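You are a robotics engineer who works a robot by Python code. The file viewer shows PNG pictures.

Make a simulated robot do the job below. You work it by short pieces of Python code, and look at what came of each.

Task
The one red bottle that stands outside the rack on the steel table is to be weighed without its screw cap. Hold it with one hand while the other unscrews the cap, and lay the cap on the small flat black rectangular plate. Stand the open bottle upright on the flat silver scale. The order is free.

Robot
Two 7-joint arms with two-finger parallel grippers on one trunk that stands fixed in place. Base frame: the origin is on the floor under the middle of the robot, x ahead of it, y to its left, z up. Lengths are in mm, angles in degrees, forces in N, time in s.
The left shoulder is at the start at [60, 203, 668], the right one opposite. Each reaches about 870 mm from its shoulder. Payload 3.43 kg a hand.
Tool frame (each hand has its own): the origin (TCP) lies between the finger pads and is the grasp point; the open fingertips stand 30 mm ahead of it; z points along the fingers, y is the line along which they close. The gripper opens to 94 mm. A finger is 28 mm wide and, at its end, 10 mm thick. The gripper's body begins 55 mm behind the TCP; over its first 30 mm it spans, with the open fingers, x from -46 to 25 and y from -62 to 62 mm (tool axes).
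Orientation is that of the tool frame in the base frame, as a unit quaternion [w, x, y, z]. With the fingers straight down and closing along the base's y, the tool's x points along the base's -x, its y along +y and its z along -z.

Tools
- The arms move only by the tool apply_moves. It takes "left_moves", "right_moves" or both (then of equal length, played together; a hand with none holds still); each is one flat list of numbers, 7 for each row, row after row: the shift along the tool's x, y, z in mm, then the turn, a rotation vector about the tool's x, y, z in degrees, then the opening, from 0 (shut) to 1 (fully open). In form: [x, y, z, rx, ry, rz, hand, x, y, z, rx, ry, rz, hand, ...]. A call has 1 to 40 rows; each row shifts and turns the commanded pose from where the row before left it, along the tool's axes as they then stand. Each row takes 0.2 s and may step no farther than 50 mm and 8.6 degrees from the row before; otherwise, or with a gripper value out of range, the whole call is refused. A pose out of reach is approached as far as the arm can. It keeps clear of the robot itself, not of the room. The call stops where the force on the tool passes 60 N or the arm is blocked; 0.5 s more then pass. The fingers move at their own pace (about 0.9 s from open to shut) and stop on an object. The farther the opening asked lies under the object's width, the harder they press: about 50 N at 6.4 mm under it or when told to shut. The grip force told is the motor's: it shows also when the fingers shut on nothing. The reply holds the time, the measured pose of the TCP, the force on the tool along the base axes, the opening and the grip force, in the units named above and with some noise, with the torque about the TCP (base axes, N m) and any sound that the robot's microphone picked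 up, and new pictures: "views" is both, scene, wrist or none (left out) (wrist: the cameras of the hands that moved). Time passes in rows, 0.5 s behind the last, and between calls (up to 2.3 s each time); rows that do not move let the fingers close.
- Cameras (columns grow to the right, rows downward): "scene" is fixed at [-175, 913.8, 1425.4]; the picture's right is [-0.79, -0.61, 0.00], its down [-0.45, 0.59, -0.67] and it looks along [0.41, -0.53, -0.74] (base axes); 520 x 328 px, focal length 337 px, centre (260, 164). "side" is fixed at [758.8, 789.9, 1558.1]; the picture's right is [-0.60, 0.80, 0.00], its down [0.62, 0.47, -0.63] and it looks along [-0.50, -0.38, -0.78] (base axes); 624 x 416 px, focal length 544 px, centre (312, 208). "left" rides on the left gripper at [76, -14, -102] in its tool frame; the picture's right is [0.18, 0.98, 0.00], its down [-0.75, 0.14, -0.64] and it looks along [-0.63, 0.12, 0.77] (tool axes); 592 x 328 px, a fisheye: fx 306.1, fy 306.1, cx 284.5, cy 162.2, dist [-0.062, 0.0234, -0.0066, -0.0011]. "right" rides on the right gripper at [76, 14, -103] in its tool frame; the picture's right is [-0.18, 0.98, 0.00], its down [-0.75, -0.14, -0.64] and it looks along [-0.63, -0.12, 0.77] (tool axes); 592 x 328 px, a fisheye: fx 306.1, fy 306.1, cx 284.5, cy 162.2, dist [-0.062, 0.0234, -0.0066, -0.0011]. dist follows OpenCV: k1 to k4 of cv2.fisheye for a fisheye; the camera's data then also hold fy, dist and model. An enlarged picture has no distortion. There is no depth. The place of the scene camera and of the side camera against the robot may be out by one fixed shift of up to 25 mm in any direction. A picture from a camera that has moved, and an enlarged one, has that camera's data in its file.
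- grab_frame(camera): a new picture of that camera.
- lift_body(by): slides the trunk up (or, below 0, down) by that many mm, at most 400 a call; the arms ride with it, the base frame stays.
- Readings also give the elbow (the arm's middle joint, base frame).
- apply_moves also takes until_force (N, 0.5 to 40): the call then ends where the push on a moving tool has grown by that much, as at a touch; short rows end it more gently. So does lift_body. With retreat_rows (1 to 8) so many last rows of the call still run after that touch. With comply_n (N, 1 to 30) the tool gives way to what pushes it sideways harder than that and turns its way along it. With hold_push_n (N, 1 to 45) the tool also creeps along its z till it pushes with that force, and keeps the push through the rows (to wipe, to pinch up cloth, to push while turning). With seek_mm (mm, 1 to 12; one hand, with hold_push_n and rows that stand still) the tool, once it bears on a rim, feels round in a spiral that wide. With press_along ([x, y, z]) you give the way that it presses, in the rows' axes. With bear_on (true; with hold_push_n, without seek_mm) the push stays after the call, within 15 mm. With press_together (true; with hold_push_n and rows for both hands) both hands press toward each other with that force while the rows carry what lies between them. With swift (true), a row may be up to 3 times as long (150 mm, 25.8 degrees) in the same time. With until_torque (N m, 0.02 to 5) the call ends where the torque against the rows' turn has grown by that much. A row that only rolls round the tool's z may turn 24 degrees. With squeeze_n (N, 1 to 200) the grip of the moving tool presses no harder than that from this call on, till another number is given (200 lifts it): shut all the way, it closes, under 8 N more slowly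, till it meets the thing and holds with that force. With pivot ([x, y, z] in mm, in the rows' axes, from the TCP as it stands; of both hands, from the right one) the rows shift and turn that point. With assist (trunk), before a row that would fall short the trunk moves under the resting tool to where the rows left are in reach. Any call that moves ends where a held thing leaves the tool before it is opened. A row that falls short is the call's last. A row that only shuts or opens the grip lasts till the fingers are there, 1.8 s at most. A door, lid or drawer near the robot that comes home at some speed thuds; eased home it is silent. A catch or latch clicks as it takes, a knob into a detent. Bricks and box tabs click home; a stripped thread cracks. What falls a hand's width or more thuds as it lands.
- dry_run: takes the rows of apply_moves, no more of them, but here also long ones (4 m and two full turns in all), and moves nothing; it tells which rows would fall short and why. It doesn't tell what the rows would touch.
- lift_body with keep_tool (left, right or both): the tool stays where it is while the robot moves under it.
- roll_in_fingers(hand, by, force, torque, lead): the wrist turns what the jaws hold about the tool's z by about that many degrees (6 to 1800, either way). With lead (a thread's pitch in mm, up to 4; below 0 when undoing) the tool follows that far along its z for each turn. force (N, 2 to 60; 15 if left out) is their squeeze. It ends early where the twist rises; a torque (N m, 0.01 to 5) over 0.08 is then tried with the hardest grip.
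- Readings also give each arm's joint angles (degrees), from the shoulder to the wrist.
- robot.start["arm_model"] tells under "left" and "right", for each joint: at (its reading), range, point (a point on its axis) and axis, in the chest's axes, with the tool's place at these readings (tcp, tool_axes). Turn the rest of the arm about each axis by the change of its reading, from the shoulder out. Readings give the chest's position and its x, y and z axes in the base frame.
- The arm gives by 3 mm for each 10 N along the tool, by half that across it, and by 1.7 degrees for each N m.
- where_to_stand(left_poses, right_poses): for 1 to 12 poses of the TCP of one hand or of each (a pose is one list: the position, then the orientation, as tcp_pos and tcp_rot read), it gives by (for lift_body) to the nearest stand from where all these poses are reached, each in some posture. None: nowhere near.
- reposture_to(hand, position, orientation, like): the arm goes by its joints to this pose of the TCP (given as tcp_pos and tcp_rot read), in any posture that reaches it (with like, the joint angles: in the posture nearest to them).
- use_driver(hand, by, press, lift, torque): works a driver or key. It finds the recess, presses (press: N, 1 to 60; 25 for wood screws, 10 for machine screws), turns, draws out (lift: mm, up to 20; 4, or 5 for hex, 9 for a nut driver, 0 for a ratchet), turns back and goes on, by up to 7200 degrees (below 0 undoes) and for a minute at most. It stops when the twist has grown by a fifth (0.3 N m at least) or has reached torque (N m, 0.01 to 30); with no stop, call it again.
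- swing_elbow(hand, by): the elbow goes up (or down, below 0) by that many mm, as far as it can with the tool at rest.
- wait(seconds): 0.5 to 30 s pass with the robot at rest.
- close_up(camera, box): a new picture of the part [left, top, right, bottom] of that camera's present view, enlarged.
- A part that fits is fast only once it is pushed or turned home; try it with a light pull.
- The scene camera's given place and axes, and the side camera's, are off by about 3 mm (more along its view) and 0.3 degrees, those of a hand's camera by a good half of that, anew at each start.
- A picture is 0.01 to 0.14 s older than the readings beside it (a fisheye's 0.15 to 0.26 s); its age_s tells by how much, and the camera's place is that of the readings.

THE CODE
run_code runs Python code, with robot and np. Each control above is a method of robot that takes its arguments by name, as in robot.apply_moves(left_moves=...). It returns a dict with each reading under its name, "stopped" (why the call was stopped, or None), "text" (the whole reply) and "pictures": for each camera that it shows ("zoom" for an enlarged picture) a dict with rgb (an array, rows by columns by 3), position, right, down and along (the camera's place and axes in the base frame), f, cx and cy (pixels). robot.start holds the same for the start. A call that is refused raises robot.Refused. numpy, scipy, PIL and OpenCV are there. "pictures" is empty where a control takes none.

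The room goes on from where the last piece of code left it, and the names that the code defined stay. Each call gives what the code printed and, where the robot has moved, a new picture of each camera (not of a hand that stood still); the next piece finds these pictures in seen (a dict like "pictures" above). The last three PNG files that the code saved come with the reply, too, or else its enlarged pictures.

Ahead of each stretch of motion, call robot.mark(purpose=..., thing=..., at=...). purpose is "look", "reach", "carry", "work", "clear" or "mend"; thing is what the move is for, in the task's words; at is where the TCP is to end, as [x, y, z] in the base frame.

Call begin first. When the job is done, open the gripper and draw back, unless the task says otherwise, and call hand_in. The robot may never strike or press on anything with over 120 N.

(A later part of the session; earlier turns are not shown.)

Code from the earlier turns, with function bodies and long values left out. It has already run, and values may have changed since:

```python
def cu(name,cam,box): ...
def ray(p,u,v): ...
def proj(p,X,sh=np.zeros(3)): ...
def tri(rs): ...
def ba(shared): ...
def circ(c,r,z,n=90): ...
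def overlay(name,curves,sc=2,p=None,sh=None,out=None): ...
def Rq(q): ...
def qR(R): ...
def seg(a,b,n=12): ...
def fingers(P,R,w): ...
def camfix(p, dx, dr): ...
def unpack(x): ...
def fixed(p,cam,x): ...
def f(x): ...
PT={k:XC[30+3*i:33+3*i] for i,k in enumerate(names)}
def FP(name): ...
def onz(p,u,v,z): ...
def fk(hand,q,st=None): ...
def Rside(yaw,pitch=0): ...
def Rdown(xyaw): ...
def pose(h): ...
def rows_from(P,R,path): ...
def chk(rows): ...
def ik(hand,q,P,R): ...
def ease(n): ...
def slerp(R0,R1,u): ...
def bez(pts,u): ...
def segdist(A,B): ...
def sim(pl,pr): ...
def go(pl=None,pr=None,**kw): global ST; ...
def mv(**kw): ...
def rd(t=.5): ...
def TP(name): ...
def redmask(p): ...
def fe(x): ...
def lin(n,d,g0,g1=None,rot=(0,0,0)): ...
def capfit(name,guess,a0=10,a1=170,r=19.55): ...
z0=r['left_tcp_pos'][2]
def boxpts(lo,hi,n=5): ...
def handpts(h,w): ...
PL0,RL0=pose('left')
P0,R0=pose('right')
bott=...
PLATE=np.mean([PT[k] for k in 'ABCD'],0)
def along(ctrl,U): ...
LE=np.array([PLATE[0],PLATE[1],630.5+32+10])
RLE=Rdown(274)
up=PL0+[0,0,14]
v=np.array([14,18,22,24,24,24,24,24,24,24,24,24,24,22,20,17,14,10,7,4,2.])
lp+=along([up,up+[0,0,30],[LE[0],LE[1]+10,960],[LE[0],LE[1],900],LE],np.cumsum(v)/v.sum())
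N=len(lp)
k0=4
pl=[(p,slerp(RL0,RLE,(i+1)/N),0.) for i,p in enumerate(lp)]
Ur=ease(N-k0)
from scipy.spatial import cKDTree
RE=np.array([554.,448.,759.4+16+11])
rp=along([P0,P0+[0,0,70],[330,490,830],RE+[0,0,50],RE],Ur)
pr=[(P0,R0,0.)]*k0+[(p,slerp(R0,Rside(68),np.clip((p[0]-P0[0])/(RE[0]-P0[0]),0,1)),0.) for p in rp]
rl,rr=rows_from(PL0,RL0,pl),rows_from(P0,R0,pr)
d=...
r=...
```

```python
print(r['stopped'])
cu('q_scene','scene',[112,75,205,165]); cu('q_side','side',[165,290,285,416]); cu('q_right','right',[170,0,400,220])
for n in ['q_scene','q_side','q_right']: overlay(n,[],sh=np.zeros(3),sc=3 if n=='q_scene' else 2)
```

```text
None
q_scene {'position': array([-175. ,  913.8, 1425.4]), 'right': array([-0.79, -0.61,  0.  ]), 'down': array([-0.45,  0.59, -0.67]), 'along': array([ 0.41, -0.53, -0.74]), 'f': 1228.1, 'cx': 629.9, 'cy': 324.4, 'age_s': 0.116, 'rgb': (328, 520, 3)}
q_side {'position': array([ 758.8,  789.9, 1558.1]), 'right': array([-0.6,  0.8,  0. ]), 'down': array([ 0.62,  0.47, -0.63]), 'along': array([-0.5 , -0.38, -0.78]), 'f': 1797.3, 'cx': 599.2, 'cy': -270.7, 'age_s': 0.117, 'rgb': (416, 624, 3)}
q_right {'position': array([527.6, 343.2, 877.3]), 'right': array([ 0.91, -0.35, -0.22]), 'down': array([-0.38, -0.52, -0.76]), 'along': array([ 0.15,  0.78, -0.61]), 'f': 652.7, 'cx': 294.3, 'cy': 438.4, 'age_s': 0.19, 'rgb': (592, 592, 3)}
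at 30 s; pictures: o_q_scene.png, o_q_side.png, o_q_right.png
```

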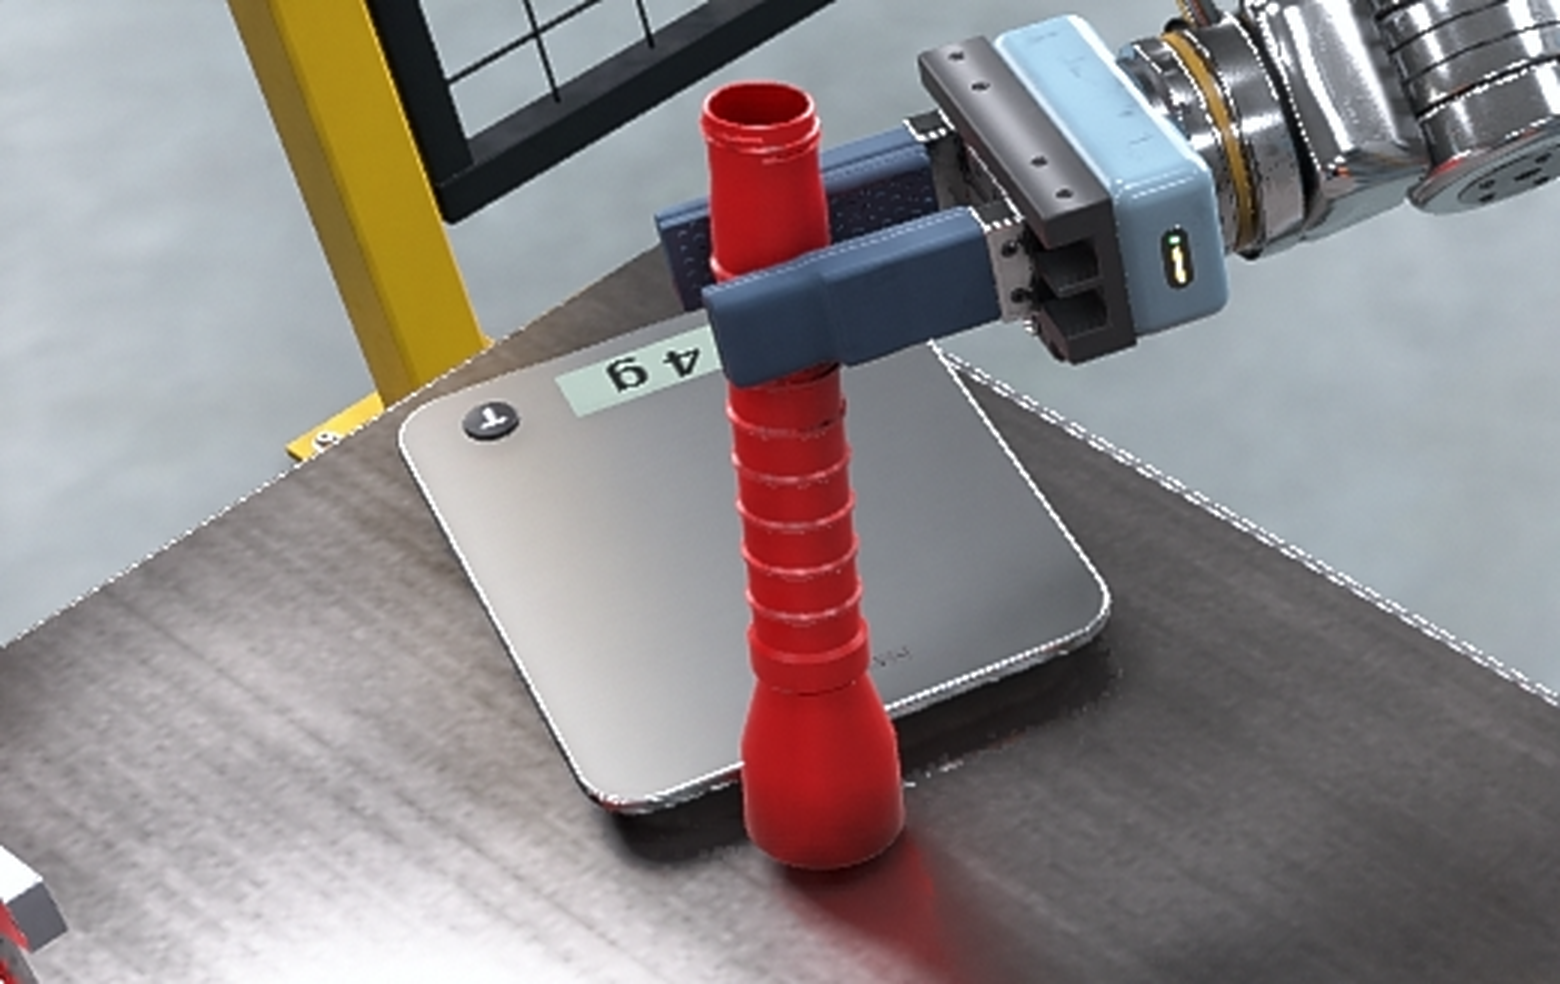

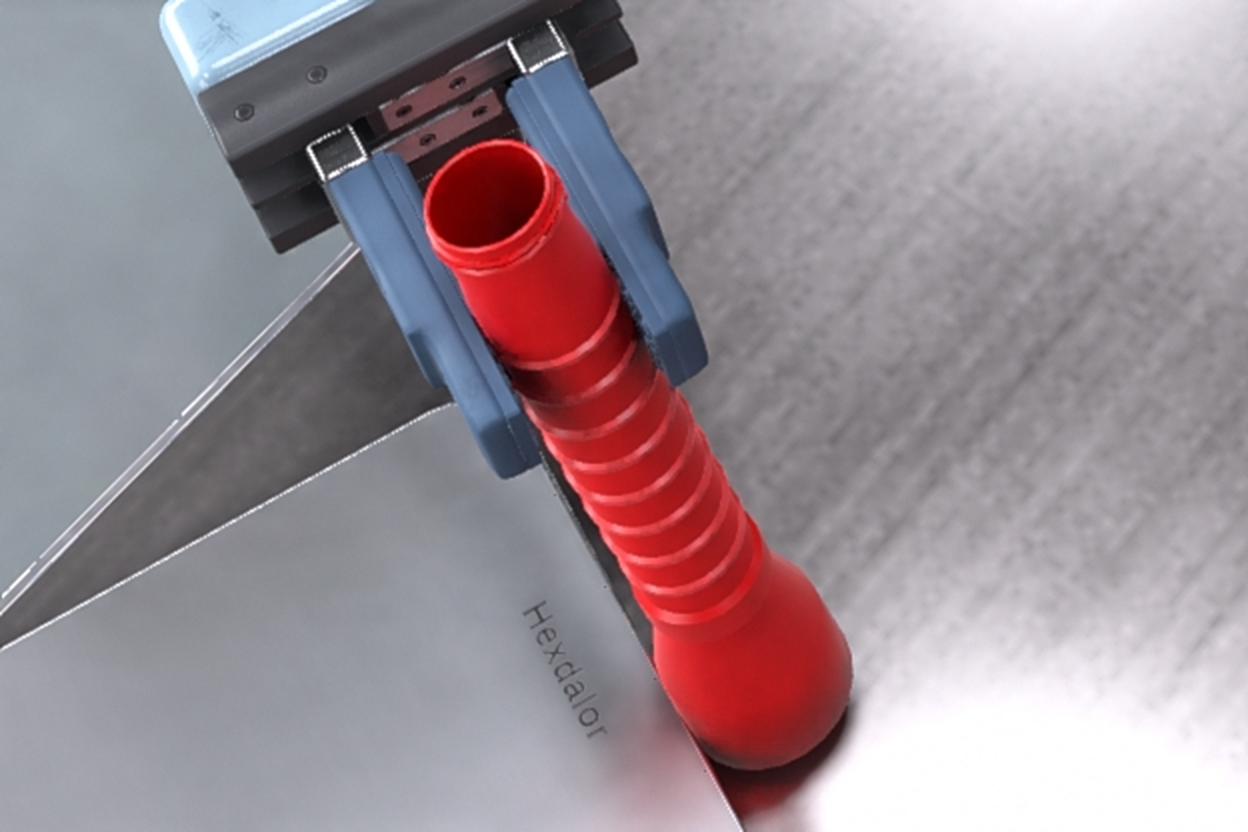

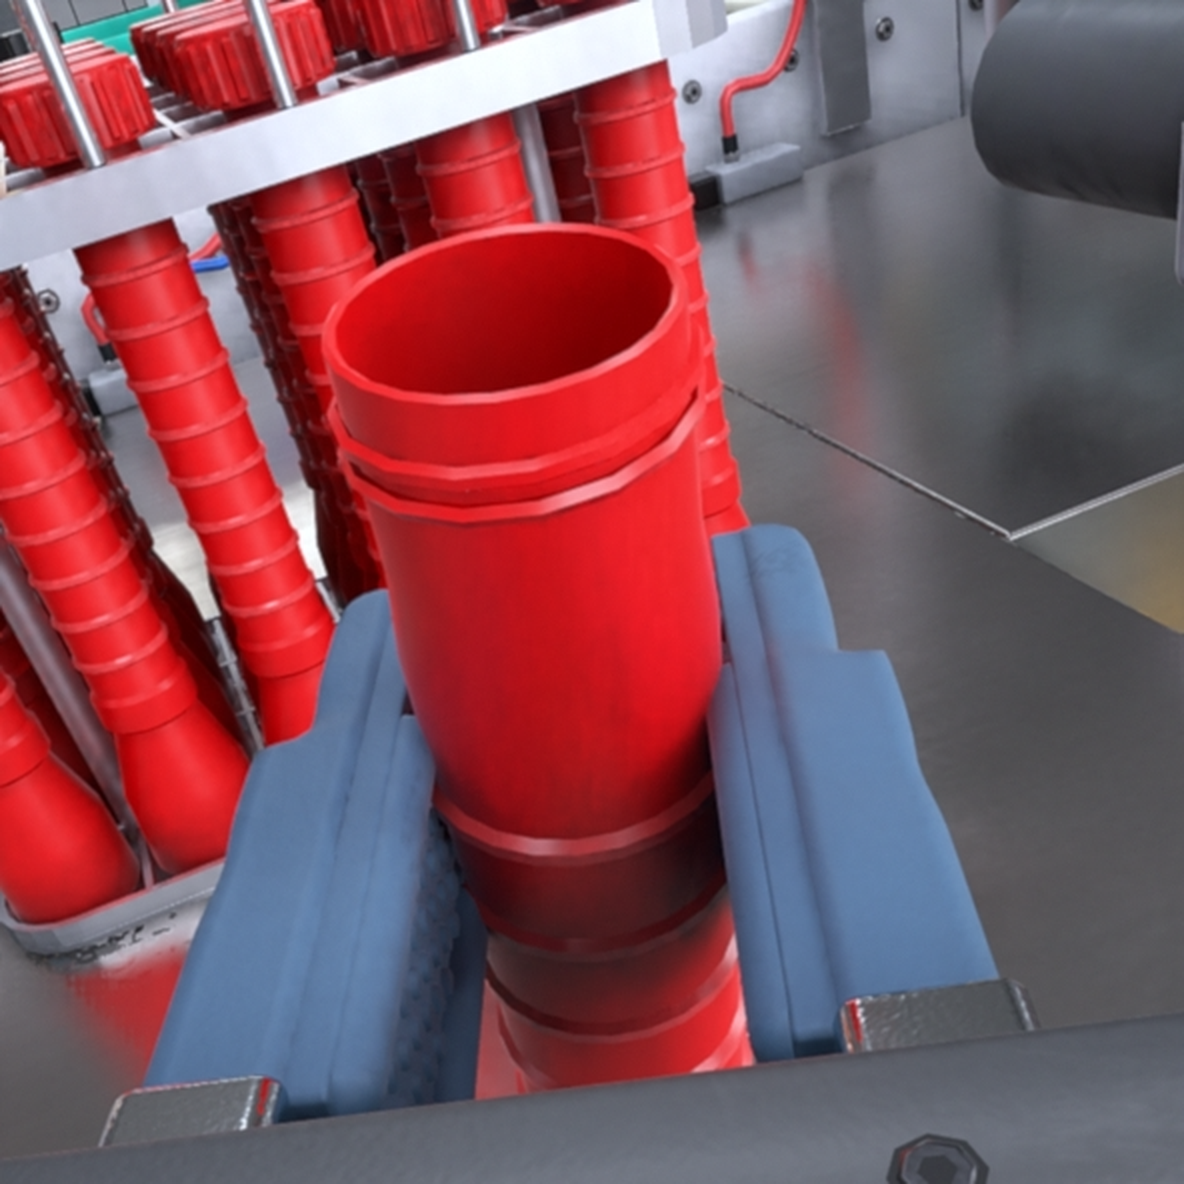

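```python
ps=FP('q_scene'); pd=FP('q_side')
for k,uv in dict(T=(490,420),d1=(556,377),d4=(577,416),l1=(405,448),l2=(587,787),n1=(640,803),n2=(1080,636),r1=(935,345),r2=(1103,587)).items(): print(k,onz(ps,uv[0]/3,uv[1]/3,639))
print('hex',onz(pd,283,335,639),'edge',onz(pd,0,324,639),onz(pd,215,206,639),onz(pd,272,232,639),onz(pd,372,416,639))
def scalepose(new):
    A=np.array([PT[k][:2] for k in new]); B=np.array([new[k][:2] for k in new]); a,b=A-A.mean(0),B-B.mean(0)
    th=np.arctan2((a[:,0]*b[:,1]-a[:,1]*b[:,0]).sum(),(a*b).sum()); M=np.array([[np.cos(th),-np.sin(th)],[np.sin(th),np.cos(th)]])
    c=M@(SC0-A.mean(0))+B.mean(0); print('scale centre',c,'moved',c-SC0,np.linalg.norm(c-SC0).round(1),'turn',np.degrees(th).round(1),'res',np.abs(a@M.T-b).max().round(1)); return c,np.degrees(th)
SC0=np.array([569.7,449.7])
SC,STH=scalepose({'T':onz(ps,490/3,140,640.6),'d1':onz(ps,556/3,377/3,639),'d4':onz(ps,577/3,416/3,639),'hex':onz(pd,283,335,639)})
top,e=tri([ray(ps,759/3,104/3),ray(pd,246,98),ray(FP('q_right'),252,156)]); print('top',top,e)
def axisplane(p,a,b): o,d1=ray(p,*a); _,d2=ray(p,*b); n=np.cross(d1,d2); return n/np.linalg.norm(n)
n1=axisplane(ps,(759/3,104/3),(824/3,800/3)); n2=axisplane(pd,(246,98),(753/2,672/2)); n3=axisplane(FP('q_right'),(252,156),(622/2,1020/2))
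print('plane angle',np.degrees(np.arccos(abs(n1@n2))))
ax=np.linalg.svd(np.stack([n1,n2,n3]))[2][-1]; ax*=np.sign(ax[2]); print('axis',ax.round(3).tolist(),np.degrees(np.arccos(ax[2])))
P0,R0=pose('right'); print('tool axes',R0.as_matrix().T.round(3).tolist())
print('in tool: top',R0.inv().apply(top-P0),'axis',R0.inv().apply(ax).round(3).tolist(),'foot',top-ax*231)
cu('t_right','right',[440,120,592,320]); cu('t_scene','scene',[60,40,260,200])
```

```text
T [763.3 438.6 639. ]
d1 [764.11 411.   639.  ]
d4 [742.36 419.77 639.  ]
l1 [773.61 464.6  639.  ]
l2 [601.94 529.03 639.  ]
n1 [584.18 523.74 639.  ]
n2 [534.14 392.95 639.  ]
r1 [677.22 322.19 639.  ]
r2 [544.9  372.71 639.  ]
hex [577.1  448.98 639.  ] edge [660.67 329.21 639.  ] [548.1  371.57 639.  ] [540.29 406.08 639.  ] [580.09 512.42 639.  ]
scale centre [661.26 417.81] moved [ 91.56 -31.89] 97.0 turn -20.3 res 1.0
top [552.9  443.09 852.78] [np.float64(0.6), np.float64(1.2), np.float64(1.1)]
plane angle 74.33383056729431
axis [0.025, -0.196, 0.98] 11.410688733380635
tool axes [[0.025, -0.032, 0.999], [0.931, -0.364, -0.035], [0.365, 0.931, 0.021]]
in tool: top [48.61  2.3  -0.75] axis [0.986, 0.06, -0.153] foot [547.07 488.42 626.34]
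t_right {'position': array([527.6, 343.2, 877.3]), 'right': array([ 0.91, -0.35, -0.22]), 'down': array([-0.38, -0.52, -0.76]), 'along': array([ 0.15,  0.78, -0.61]), 'f': 247.4, 'cx': 61.3, 'cy': 61.3, 'age_s': 0.19, 'rgb': (592, 592, 3)}
t_scene {'position': array([-175. ,  913.8, 1425.4]), 'right': array([-0.79, -0.61,  0.  ]), 'down': array([-0.45,  0.59, -0.67]), 'along': array([ 0.41, -0.53, -0.74]), 'f': 690.8, 'cx': 465.0, 'cy': 254.2, 'age_s': 0.116, 'rgb': (328, 520, 3)}
at 30 s; pictures: t_right.png, t_scene.png
```

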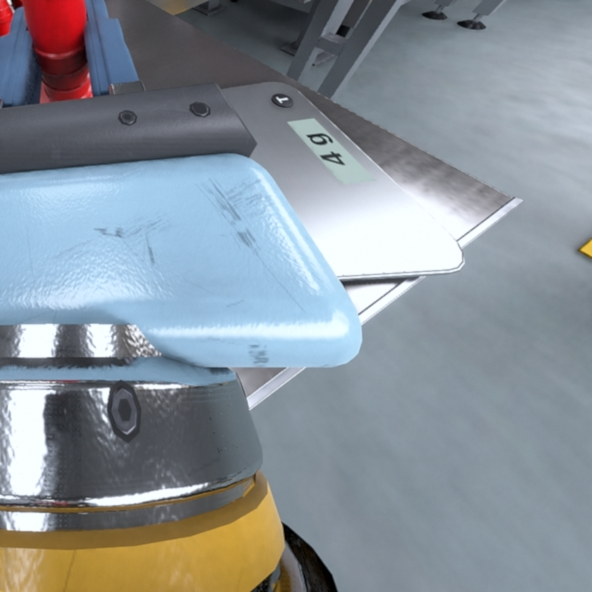

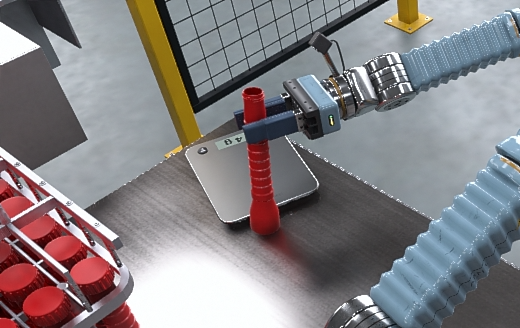

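```python
Rc=Rside(68); Pc=RE.copy()   # commanded pose of the right hand
n=8; U=ease(n)
path=[(Pc+bez([[0,0,0],[-30,6,35],[-60,20,50]],u),Rside(68+8*u,8.8*np.clip((u-.35)/.65,0,1)),0.) for u in U]
rr=rows_from(Pc,Rc,path)+[0,0,0,0,0,0,0.]*2
d=robot.dry_run(right_moves=rr)['text']; print(d,chk(rr))
if 'every row' in d:
    robot.mark(purpose='mend',thing='open red bottle',at=[float(v) for v in path[-1][0]])
    r=mv(right_moves=rr)
    cu('q_scene','scene',[112,75,215,175]); cu('q_side','side',[185,260,325,400]); cu('q_right','right',[170,0,400,220])
    for n in ['q_scene','q_side','q_right']: overlay(n,[],sh=np.zeros(3),sc=2)
```

```text
every row is in reach (10, np.float64(12.8), np.float64(2.3))
t: 32.5
left_tcp_pos: [119.5, 667.6, 674.3]
left_tcp_rot: [-0.001, 0.73, -0.684, 0.002]
left_ft_force: [-0.1, -0.2, 0.2]
left_mean force: [0.08, 0.3, 0.04]
left_wrist_torque: [0.01, 0.02, -0.02]
left_grip_width: 37.8
left_grip_force: 49.9
left_joint angles: [69.0, 1.7, -12.3, 91.8, -2.5, 66.7, 13.0]
left_elbow: [69.7, 362.0, 971.4]
right_tcp_pos: [493.5, 467.6, 836.2]
right_tcp_rot: [-0.399, 0.598, 0.467, 0.514]
right_ft_force: [-0.4, 0.1, 0.9]
right_mean force: [-0.52, -0.28, -0.41]
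right_wrist_torque: [0.01, -0.01, -0.03]
right_grip_width: 29.3
right_grip_force: 50.1
right_joint angles: [-55.6, 66.7, -6.5, 43.7, 71.3, 22.7, 99.8]
right_elbow: [252.2, 14.2, 857.5]
right joints allow a turn about the tool's z of: [70.0, -340.0]
trunk travel left (down, up): [-223.0, 27.0]
chest position: [1.6, 2.2, 667.4]
chest axes: [[1.0, 0.0, -0.0016], [0.0, 1.0, -0.0028], [0.0016, 0.0028, 1.0]]
q_scene {'position': array([-175. ,  913.8, 1425.4]), 'right': array([-0.79, -0.61,  0.  ]), 'down': array([-0.45,  0.59, -0.67]), 'along': array([ 0.41, -0.53, -0.74]), 'f': 1105.3, 'cx': 576.5, 'cy': 291.9, 'age_s': 0.086, 'rgb': (328, 520, 3)}
q_side {'position': array([ 758.8,  789.9, 1558.1]), 'right': array([-0.6,  0.8,  0. ]), 'down': array([ 0.62,  0.47, -0.63]), 'along': array([-0.5 , -0.38, -0.78]), 'f': 1617.6, 'cx': 481.4, 'cy': -154.5, 'age_s': 0.088, 'rgb': (416, 624, 3)}
q_right {'position': array([485.9, 376.5, 928.3]), 'right': array([ 0.95, -0.27, -0.18]), 'down': array([-0.32, -0.69, -0.65]), 'along': array([ 0.05,  0.67, -0.74]), 'f': 652.7, 'cx': 294.3, 'cy': 438.4, 'age_s': 0.194, 'rgb': (592, 592, 3)}
at 33 s; pictures: scene, right, side, o_q_scene.png, o_q_side.png, o_q_right.png
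```

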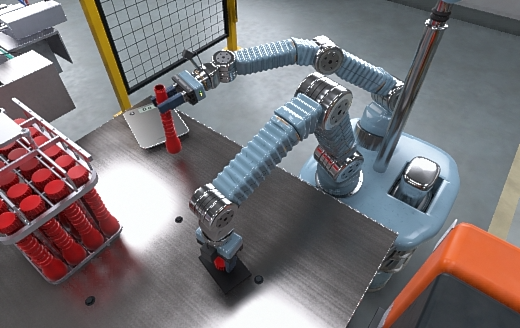

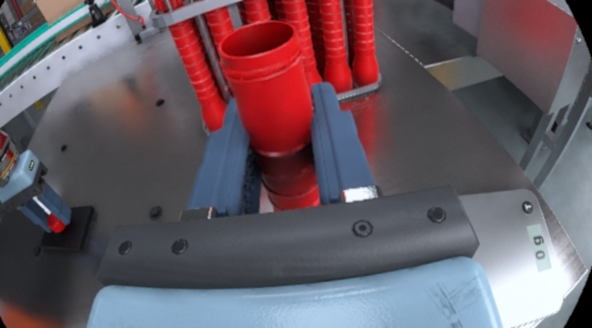

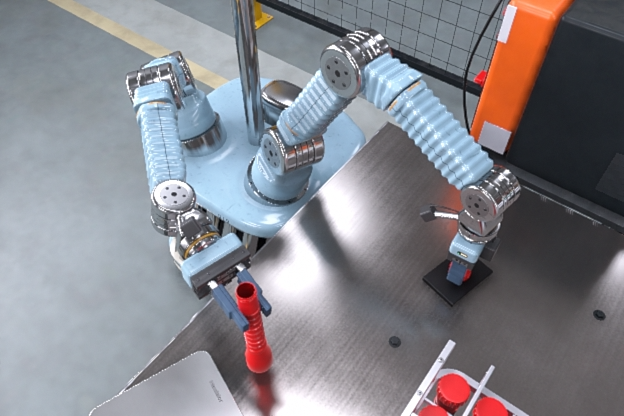

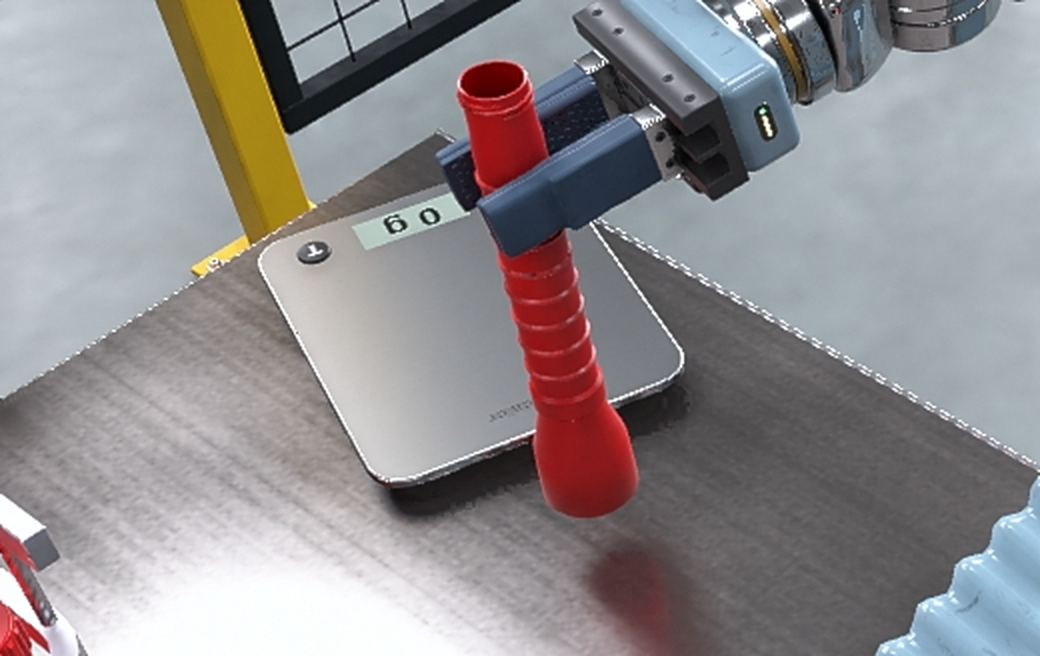

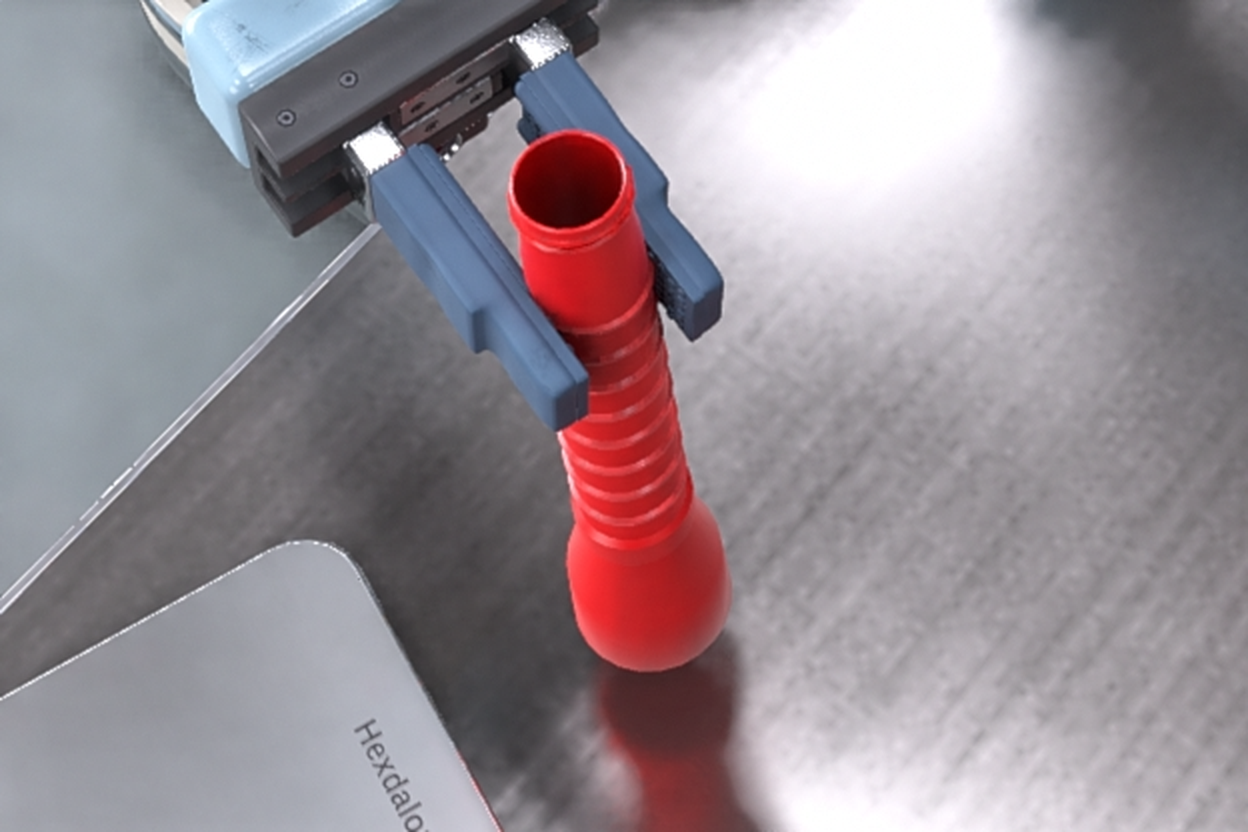

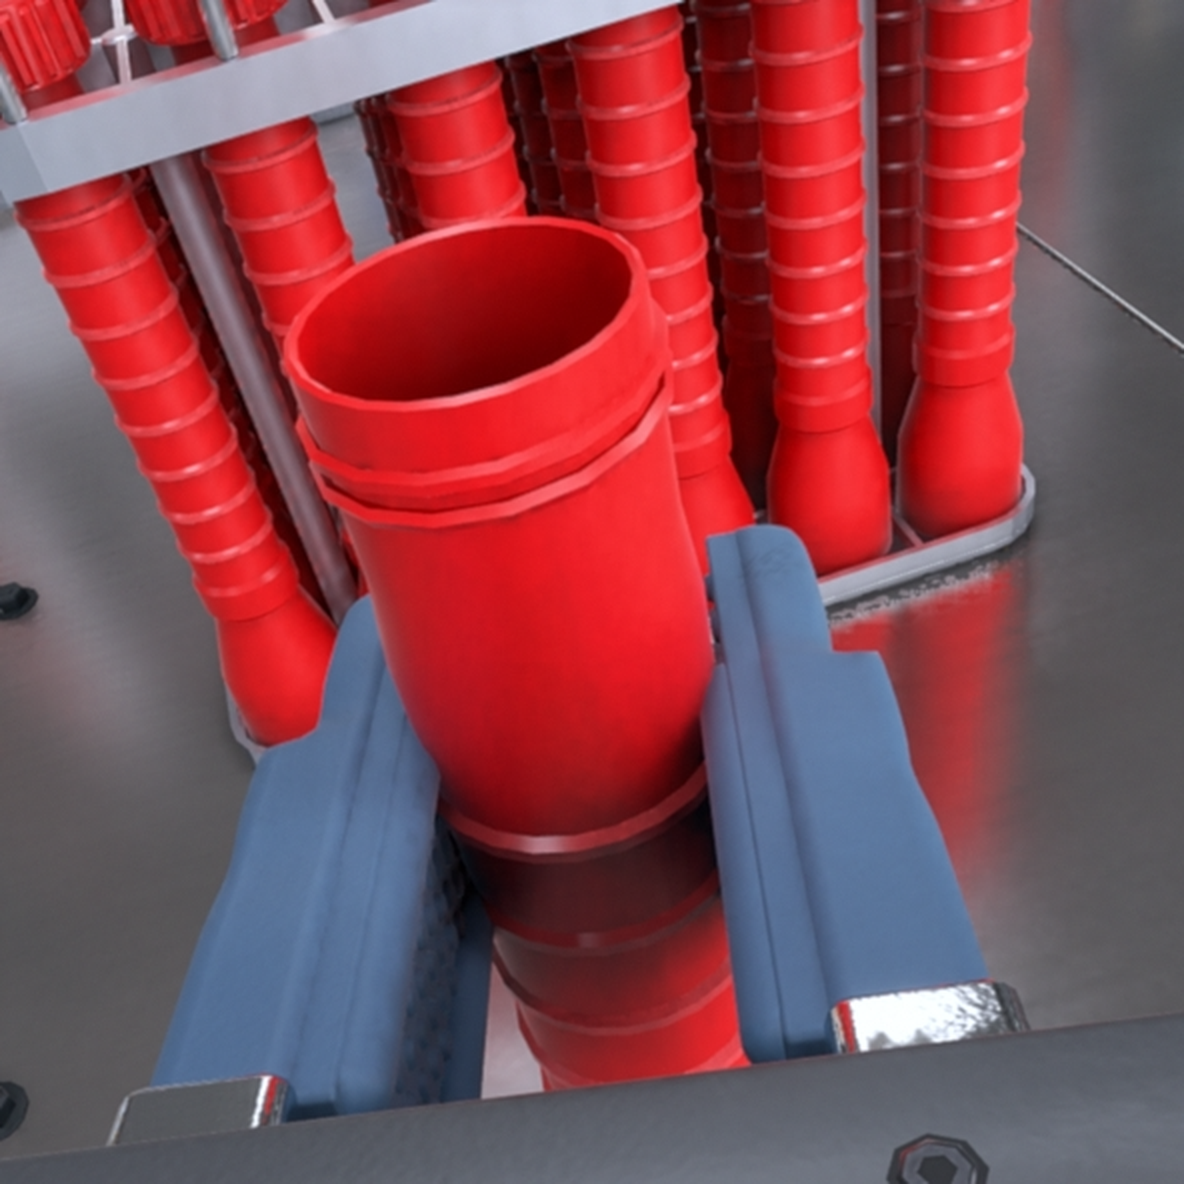

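```python
ps=FP('q_scene'); pd=FP('q_side')
top,e=tri([ray(ps,494/2,79/2),ray(pd,568/2,182/2),ray(FP('q_right'),466/2,312/2)]); print('top',top,e)
n1=axisplane(ps,(494/2,79/2),(587/2,470/2)); n2=axisplane(pd,(568/2,182/2),(650/2,585/2))
ax=np.cross(n1,n2); ax/=np.linalg.norm(ax); ax*=np.sign(ax[2]); print('axis',ax.round(3).tolist(),np.degrees(np.arccos(ax[2])))
P0,R0=pose('right'); print('in tool: top',R0.inv().apply(top-P0),'axis',R0.inv().apply(ax).round(3).tolist(),'foot',top-ax*231)
SC,STH=scalepose({'T':onz(ps,314/2,251/2,640.6),'d1':onz(ps,352/2,225/2,639),'d4':onz(ps,365/2,249/2,639),'hex':onz(pd,396/2,785/2,639)})
robot.mark(purpose='carry',thing='screw cap',at=[119.,667.,662.])
rows=[]
for dz in (3,3,2,1,1,1,1,1,1,1,1,1): rows+=[0,0,float(dz),0,0,0,0.0]
r=mv(left_moves=rows,until_force=2.5)
cu('u_scene','scene',[195,232,255,292]); cu('u_side','side',[425,240,495,310]); cu('u_right','right',[15,175,105,265])
```

```text
top [495.43 473.17 886.05] [np.float64(1.1), np.float64(0.7), np.float64(1.2)]
axis [-0.006, -0.02, 1.0] 1.190940920369162
in tool: top [50.16  0.65 -1.79] axis [0.985, 0.002, -0.173] foot [496.76 477.79 655.1 ]
scale centre [661.71 418.25] moved [ 92.01 -31.45] 97.2 turn -20.8 res 0.9
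t: 34.5
left_tcp_pos: [119.7, 666.0, 664.5]
left_tcp_rot: [0.0, 0.73, -0.684, 0.003]
left_ft_force: [0.8, 0.9, -1.3]
left_wrist_torque: [0.03, -0.02, -0.01]
left_grip_width: 37.8
left_grip_force: 50.0
left_joint angles: [69.0, 2.2, -12.6, 92.9, -2.4, 65.1, 12.8]
left_elbow: [70.8, 365.2, 970.4]
right_tcp_pos: [493.5, 467.7, 835.9]
right_tcp_rot: [-0.399, 0.598, 0.468, 0.513]
right_ft_force: [0.3, -0.3, -0.4]
right_wrist_torque: [0.01, -0.04, -0.02]
right_grip_width: 29.3
right_grip_force: 50.1
right_joint angles: [-55.5, 66.7, -6.4, 43.7, 71.3, 22.6, 99.6]
right_elbow: [252.2, 14.2, 857.5]
left joints allow a turn about the tool's z of: [180.0, -160.0]
trunk travel left (down, up): [-223.0, 27.0]
chest position: [1.6, 2.2, 667.3]
chest axes: [[1.0, 0.0, -0.0016], [0.0, 1.0, -0.0028], [0.0016, 0.0028, 1.0]]
stopped in row 7 (left hand): the force on the tool changed by as much as was asked; the commanded pose now lies on the row's line, as far along as the tool got
u_scene {'position': array([-175. ,  913.8, 1425.4]), 'right': array([-0.79, -0.61,  0.  ]), 'down': array([-0.45,  0.59, -0.67]), 'along': array([ 0.41, -0.53, -0.74]), 'f': 1842.1, 'cx': 451.3, 'cy': -371.7, 'age_s': 0.117, 'rgb': (328, 520, 3)}
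u_side {'position': array([ 758.8,  789.9, 1558.1]), 'right': array([-0.6,  0.8,  0. ]), 'down': array([ 0.62,  0.47, -0.63]), 'along': array([-0.5 , -0.38, -0.78]), 'f': 3235.2, 'cx': -567.5, 'cy': -190.2, 'age_s': 0.119, 'rgb': (416, 624, 3)}
u_right {'position': array([485.9, 376.6, 927.9]), 'right': array([ 0.95, -0.27, -0.18]), 'down': array([-0.32, -0.69, -0.65]), 'along': array([ 0.05,  0.67, -0.74]), 'f': 808.5, 'cx': 1143.0, 'cy': 58.1, 'age_s': 0.192, 'rgb': (592, 592, 3)}
at 34 s; pictures: scene, left, side, u_scene.png, u_side.png, u_right.png
```

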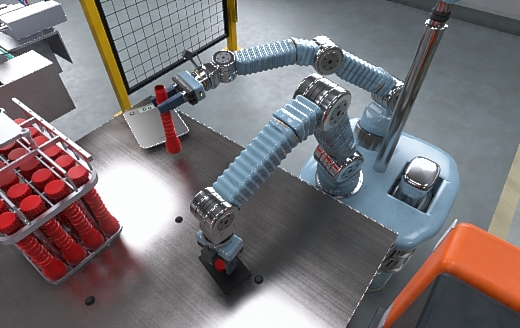

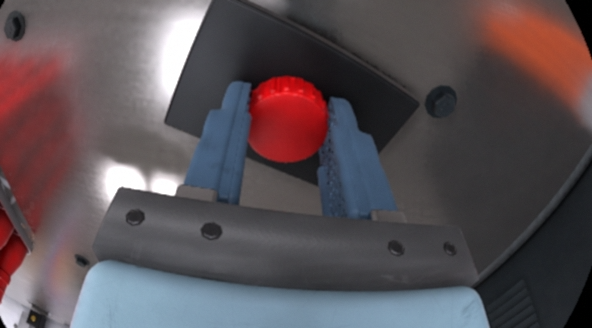

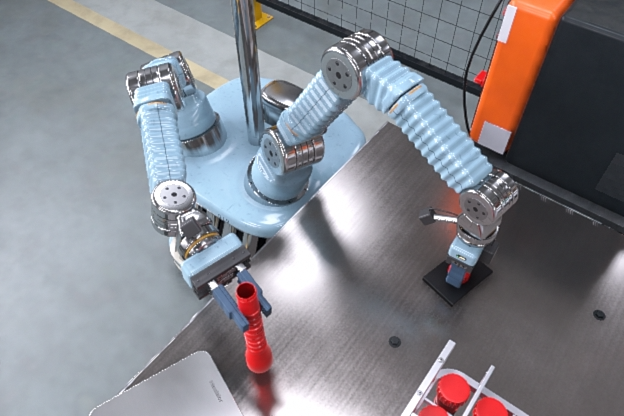

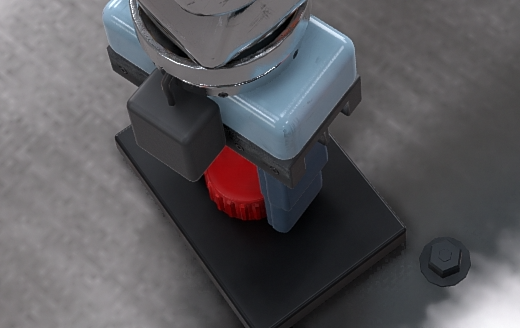

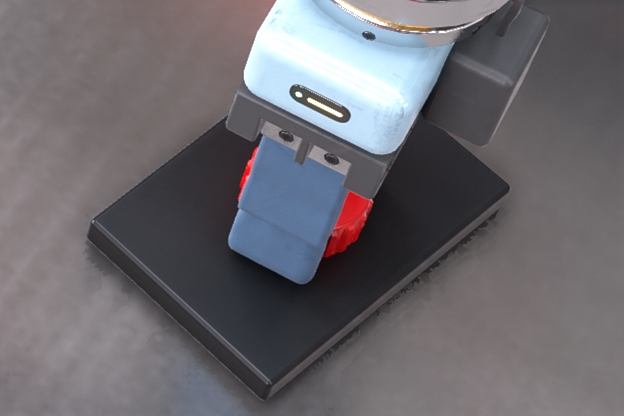

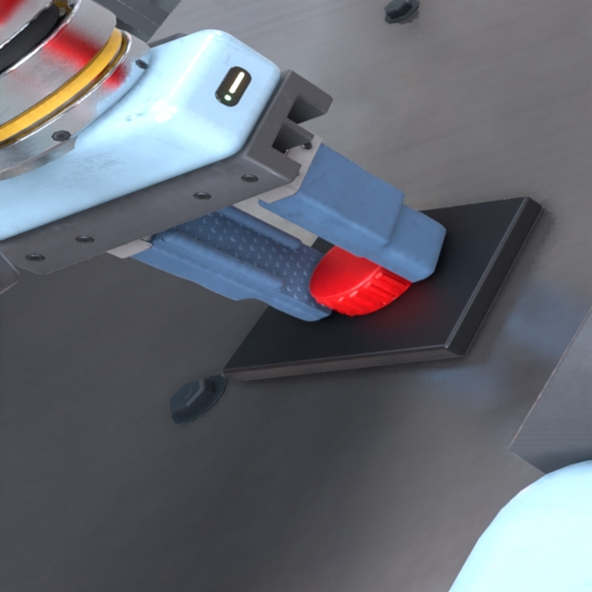

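```python
PL0,RL0=pose('left')
Pc=np.array([494,468,836.4]); Rc=Rside(76,8.8)
TMP=np.array([310.,535.,812.]); LW=np.array([140.,600.,950.])
n=13; U=ease(n)
pl=[(p,Rdown(274-54*np.clip((u-.2)/.8,0,1)),.62) for p,u in zip(along([PL0,PL0+[0,0,120],PL0+[0,0,220],LW],U),U)]
pr=[(p,Rside(76+16*u,8.8+1.2*u),0.) for p,u in zip(along([Pc,[330,528,845],TMP],U),U)]
m=[]
for a,b in zip(pl,pr):
    A=a[1].apply(handpts('left',58))+a[0]; B=b[1].apply(handpts('right',30))+b[0]; m.append(cKDTree(A).query(B)[0].min().round())
print(m)
rl,rr=rows_from(PL0,RL0,pl),rows_from(Pc,Rc,pr); print(chk(rl),chk(rr))
d=robot.dry_run(left_moves=rl,right_moves=rr)['text']; print(d)
if 'every row' in d and min(m)>60:
    robot.mark(purpose='clear',thing='screw cap',at=[float(v) for v in LW])
    r=mv(left_moves=[0,0,0,0,0,0,.62])
    robot.mark(purpose='mend',thing='open red bottle, set aside so the scale can be put back',at=[310.,535.,804.])
    r=mv(left_moves=rl,right_moves=rr)
    cu('q_scene','scene',[160,105,260,215]); cu('q_side','side',[270,190,410,340]); cu('q_right','right',[170,0,400,220])
    for n in ['q_scene','q_side','q_right']: overlay(n,[],sh=np.zeros(3),sc=2)
```

```text
[np.float64(285.0), np.float64(272.0), np.float64(254.0), np.float64(243.0), np.float64(234.0), np.float64(224.0), np.float64(208.0), np.float64(195.0), np.float64(175.0), np.float64(153.0), np.float64(139.0), np.float64(137.0), np.float64(137.0)]
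(13, np.float64(27.6), np.float64(6.2)) (13, np.float64(18.4), np.float64(1.5))
every row is in reach
t: 35.6
left_tcp_pos: [119.0, 666.4, 663.7]
left_tcp_rot: [0.0, 0.73, -0.684, 0.003]
left_ft_force: [-0.3, -0.5, -0.6]
left_mean force: [0.11, 0.01, 0.15]
left_wrist_torque: [0.0, -0.04, 0.01]
left_grip_width: 58.6
left_grip_force: 0.2
left_joint angles: [69.0, 2.2, -12.6, 93.0, -2.4, 65.1, 12.7]
left_elbow: [70.8, 365.2, 970.4]
right_tcp_pos: [493.4, 467.7, 835.9]
right_tcp_rot: [-0.399, 0.598, 0.468, 0.513]
right_ft_force: [-0.3, -0.2, -0.5]
right_mean force: [-0.17, -0.22, -0.4]
right_wrist_torque: [-0.05, 0.02, -0.01]
right_grip_width: 29.3
right_grip_force: 50.0
right_joint angles: [-55.5, 66.7, -6.4, 43.7, 71.3, 22.6, 99.6]
right_elbow: [252.2, 14.2, 857.5]
left joints allow a turn about the tool's z of: [180.0, -160.0]
trunk travel left (down, up): [-223.0, 27.0]
chest position: [1.5, 2.2, 667.4]
chest axes: [[1.0, 0.0, -0.0015], [0.0, 1.0, -0.0028], [0.0015, 0.0028, 1.0]]
t: 38.7
left_tcp_pos: [136.3, 597.4, 949.1]
left_tcp_rot: [0.002, -0.344, 0.939, 0.004]
left_ft_force: [0.5, 0.0, -0.1]
left_wrist_torque: [0.0, 0.04, -0.01]
left_grip_width: 58.6
left_grip_force: 0.1
left_joint angles: [59.5, -4.0, -8.5, 49.2, -8.9, 115.0, -33.0]
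left_elbow: [64.5, 331.5, 989.5]
right_tcp_pos: [310.5, 534.3, 811.8]
right_tcp_rot: [-0.46, 0.534, 0.553, 0.445]
right_ft_force: [-0.2, 0.4, 0.4]
right_wrist_torque: [0.0, 0.04, 0.01]
right_grip_width: 29.2
right_grip_force: 49.4
right_joint angles: [-62.3, 64.9, 7.2, 55.1, 74.7, 20.1, 86.7]
right_elbow: [208.5, 35.1, 873.5]
left joints allow a turn about the tool's z of: [140.0, -200.0]
right joints allow a turn about the tool's z of: [80.0, -350.0]
trunk travel left (down, up): [-223.0, 27.0]
chest position: [1.3, 2.1, 667.4]
chest axes: [[1.0, 0.0, -0.0013], [0.0, 1.0, -0.0027], [0.0013, 0.0027, 1.0]]
q_scene {'position': array([-175. ,  913.8, 1425.4]), 'right': array([-0.79, -0.61,  0.  ]), 'down': array([-0.45,  0.59, -0.67]), 'along': array([ 0.41, -0.53, -0.74]), 'f': 1004.8, 'cx': 409.1, 'cy': 175.9, 'age_s': 0.069, 'rgb': (328, 520, 3)}
q_side {'position': array([ 758.8,  789.9, 1558.1]), 'right': array([-0.6,  0.8,  0. ]), 'down': array([ 0.62,  0.47, -0.63]), 'along': array([-0.5 , -0.38, -0.78]), 'f': 1509.8, 'cx': 234.3, 'cy': 49.9, 'age_s': 0.071, 'rgb': (416, 624, 3)}
q_right {'position': array([328.2, 447.5, 904.2]), 'right': array([ 0.98,  0.  , -0.18]), 'down': array([-0.11, -0.77, -0.62]), 'along': array([-0.14,  0.63, -0.76]), 'f': 652.7, 'cx': 294.3, 'cy': 438.4, 'age_s': 0.176, 'rgb': (592, 592, 3)}
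at 39 s; pictures: scene, right, left, side, o_q_scene.png, o_q_side.png, o_q_right.png
```

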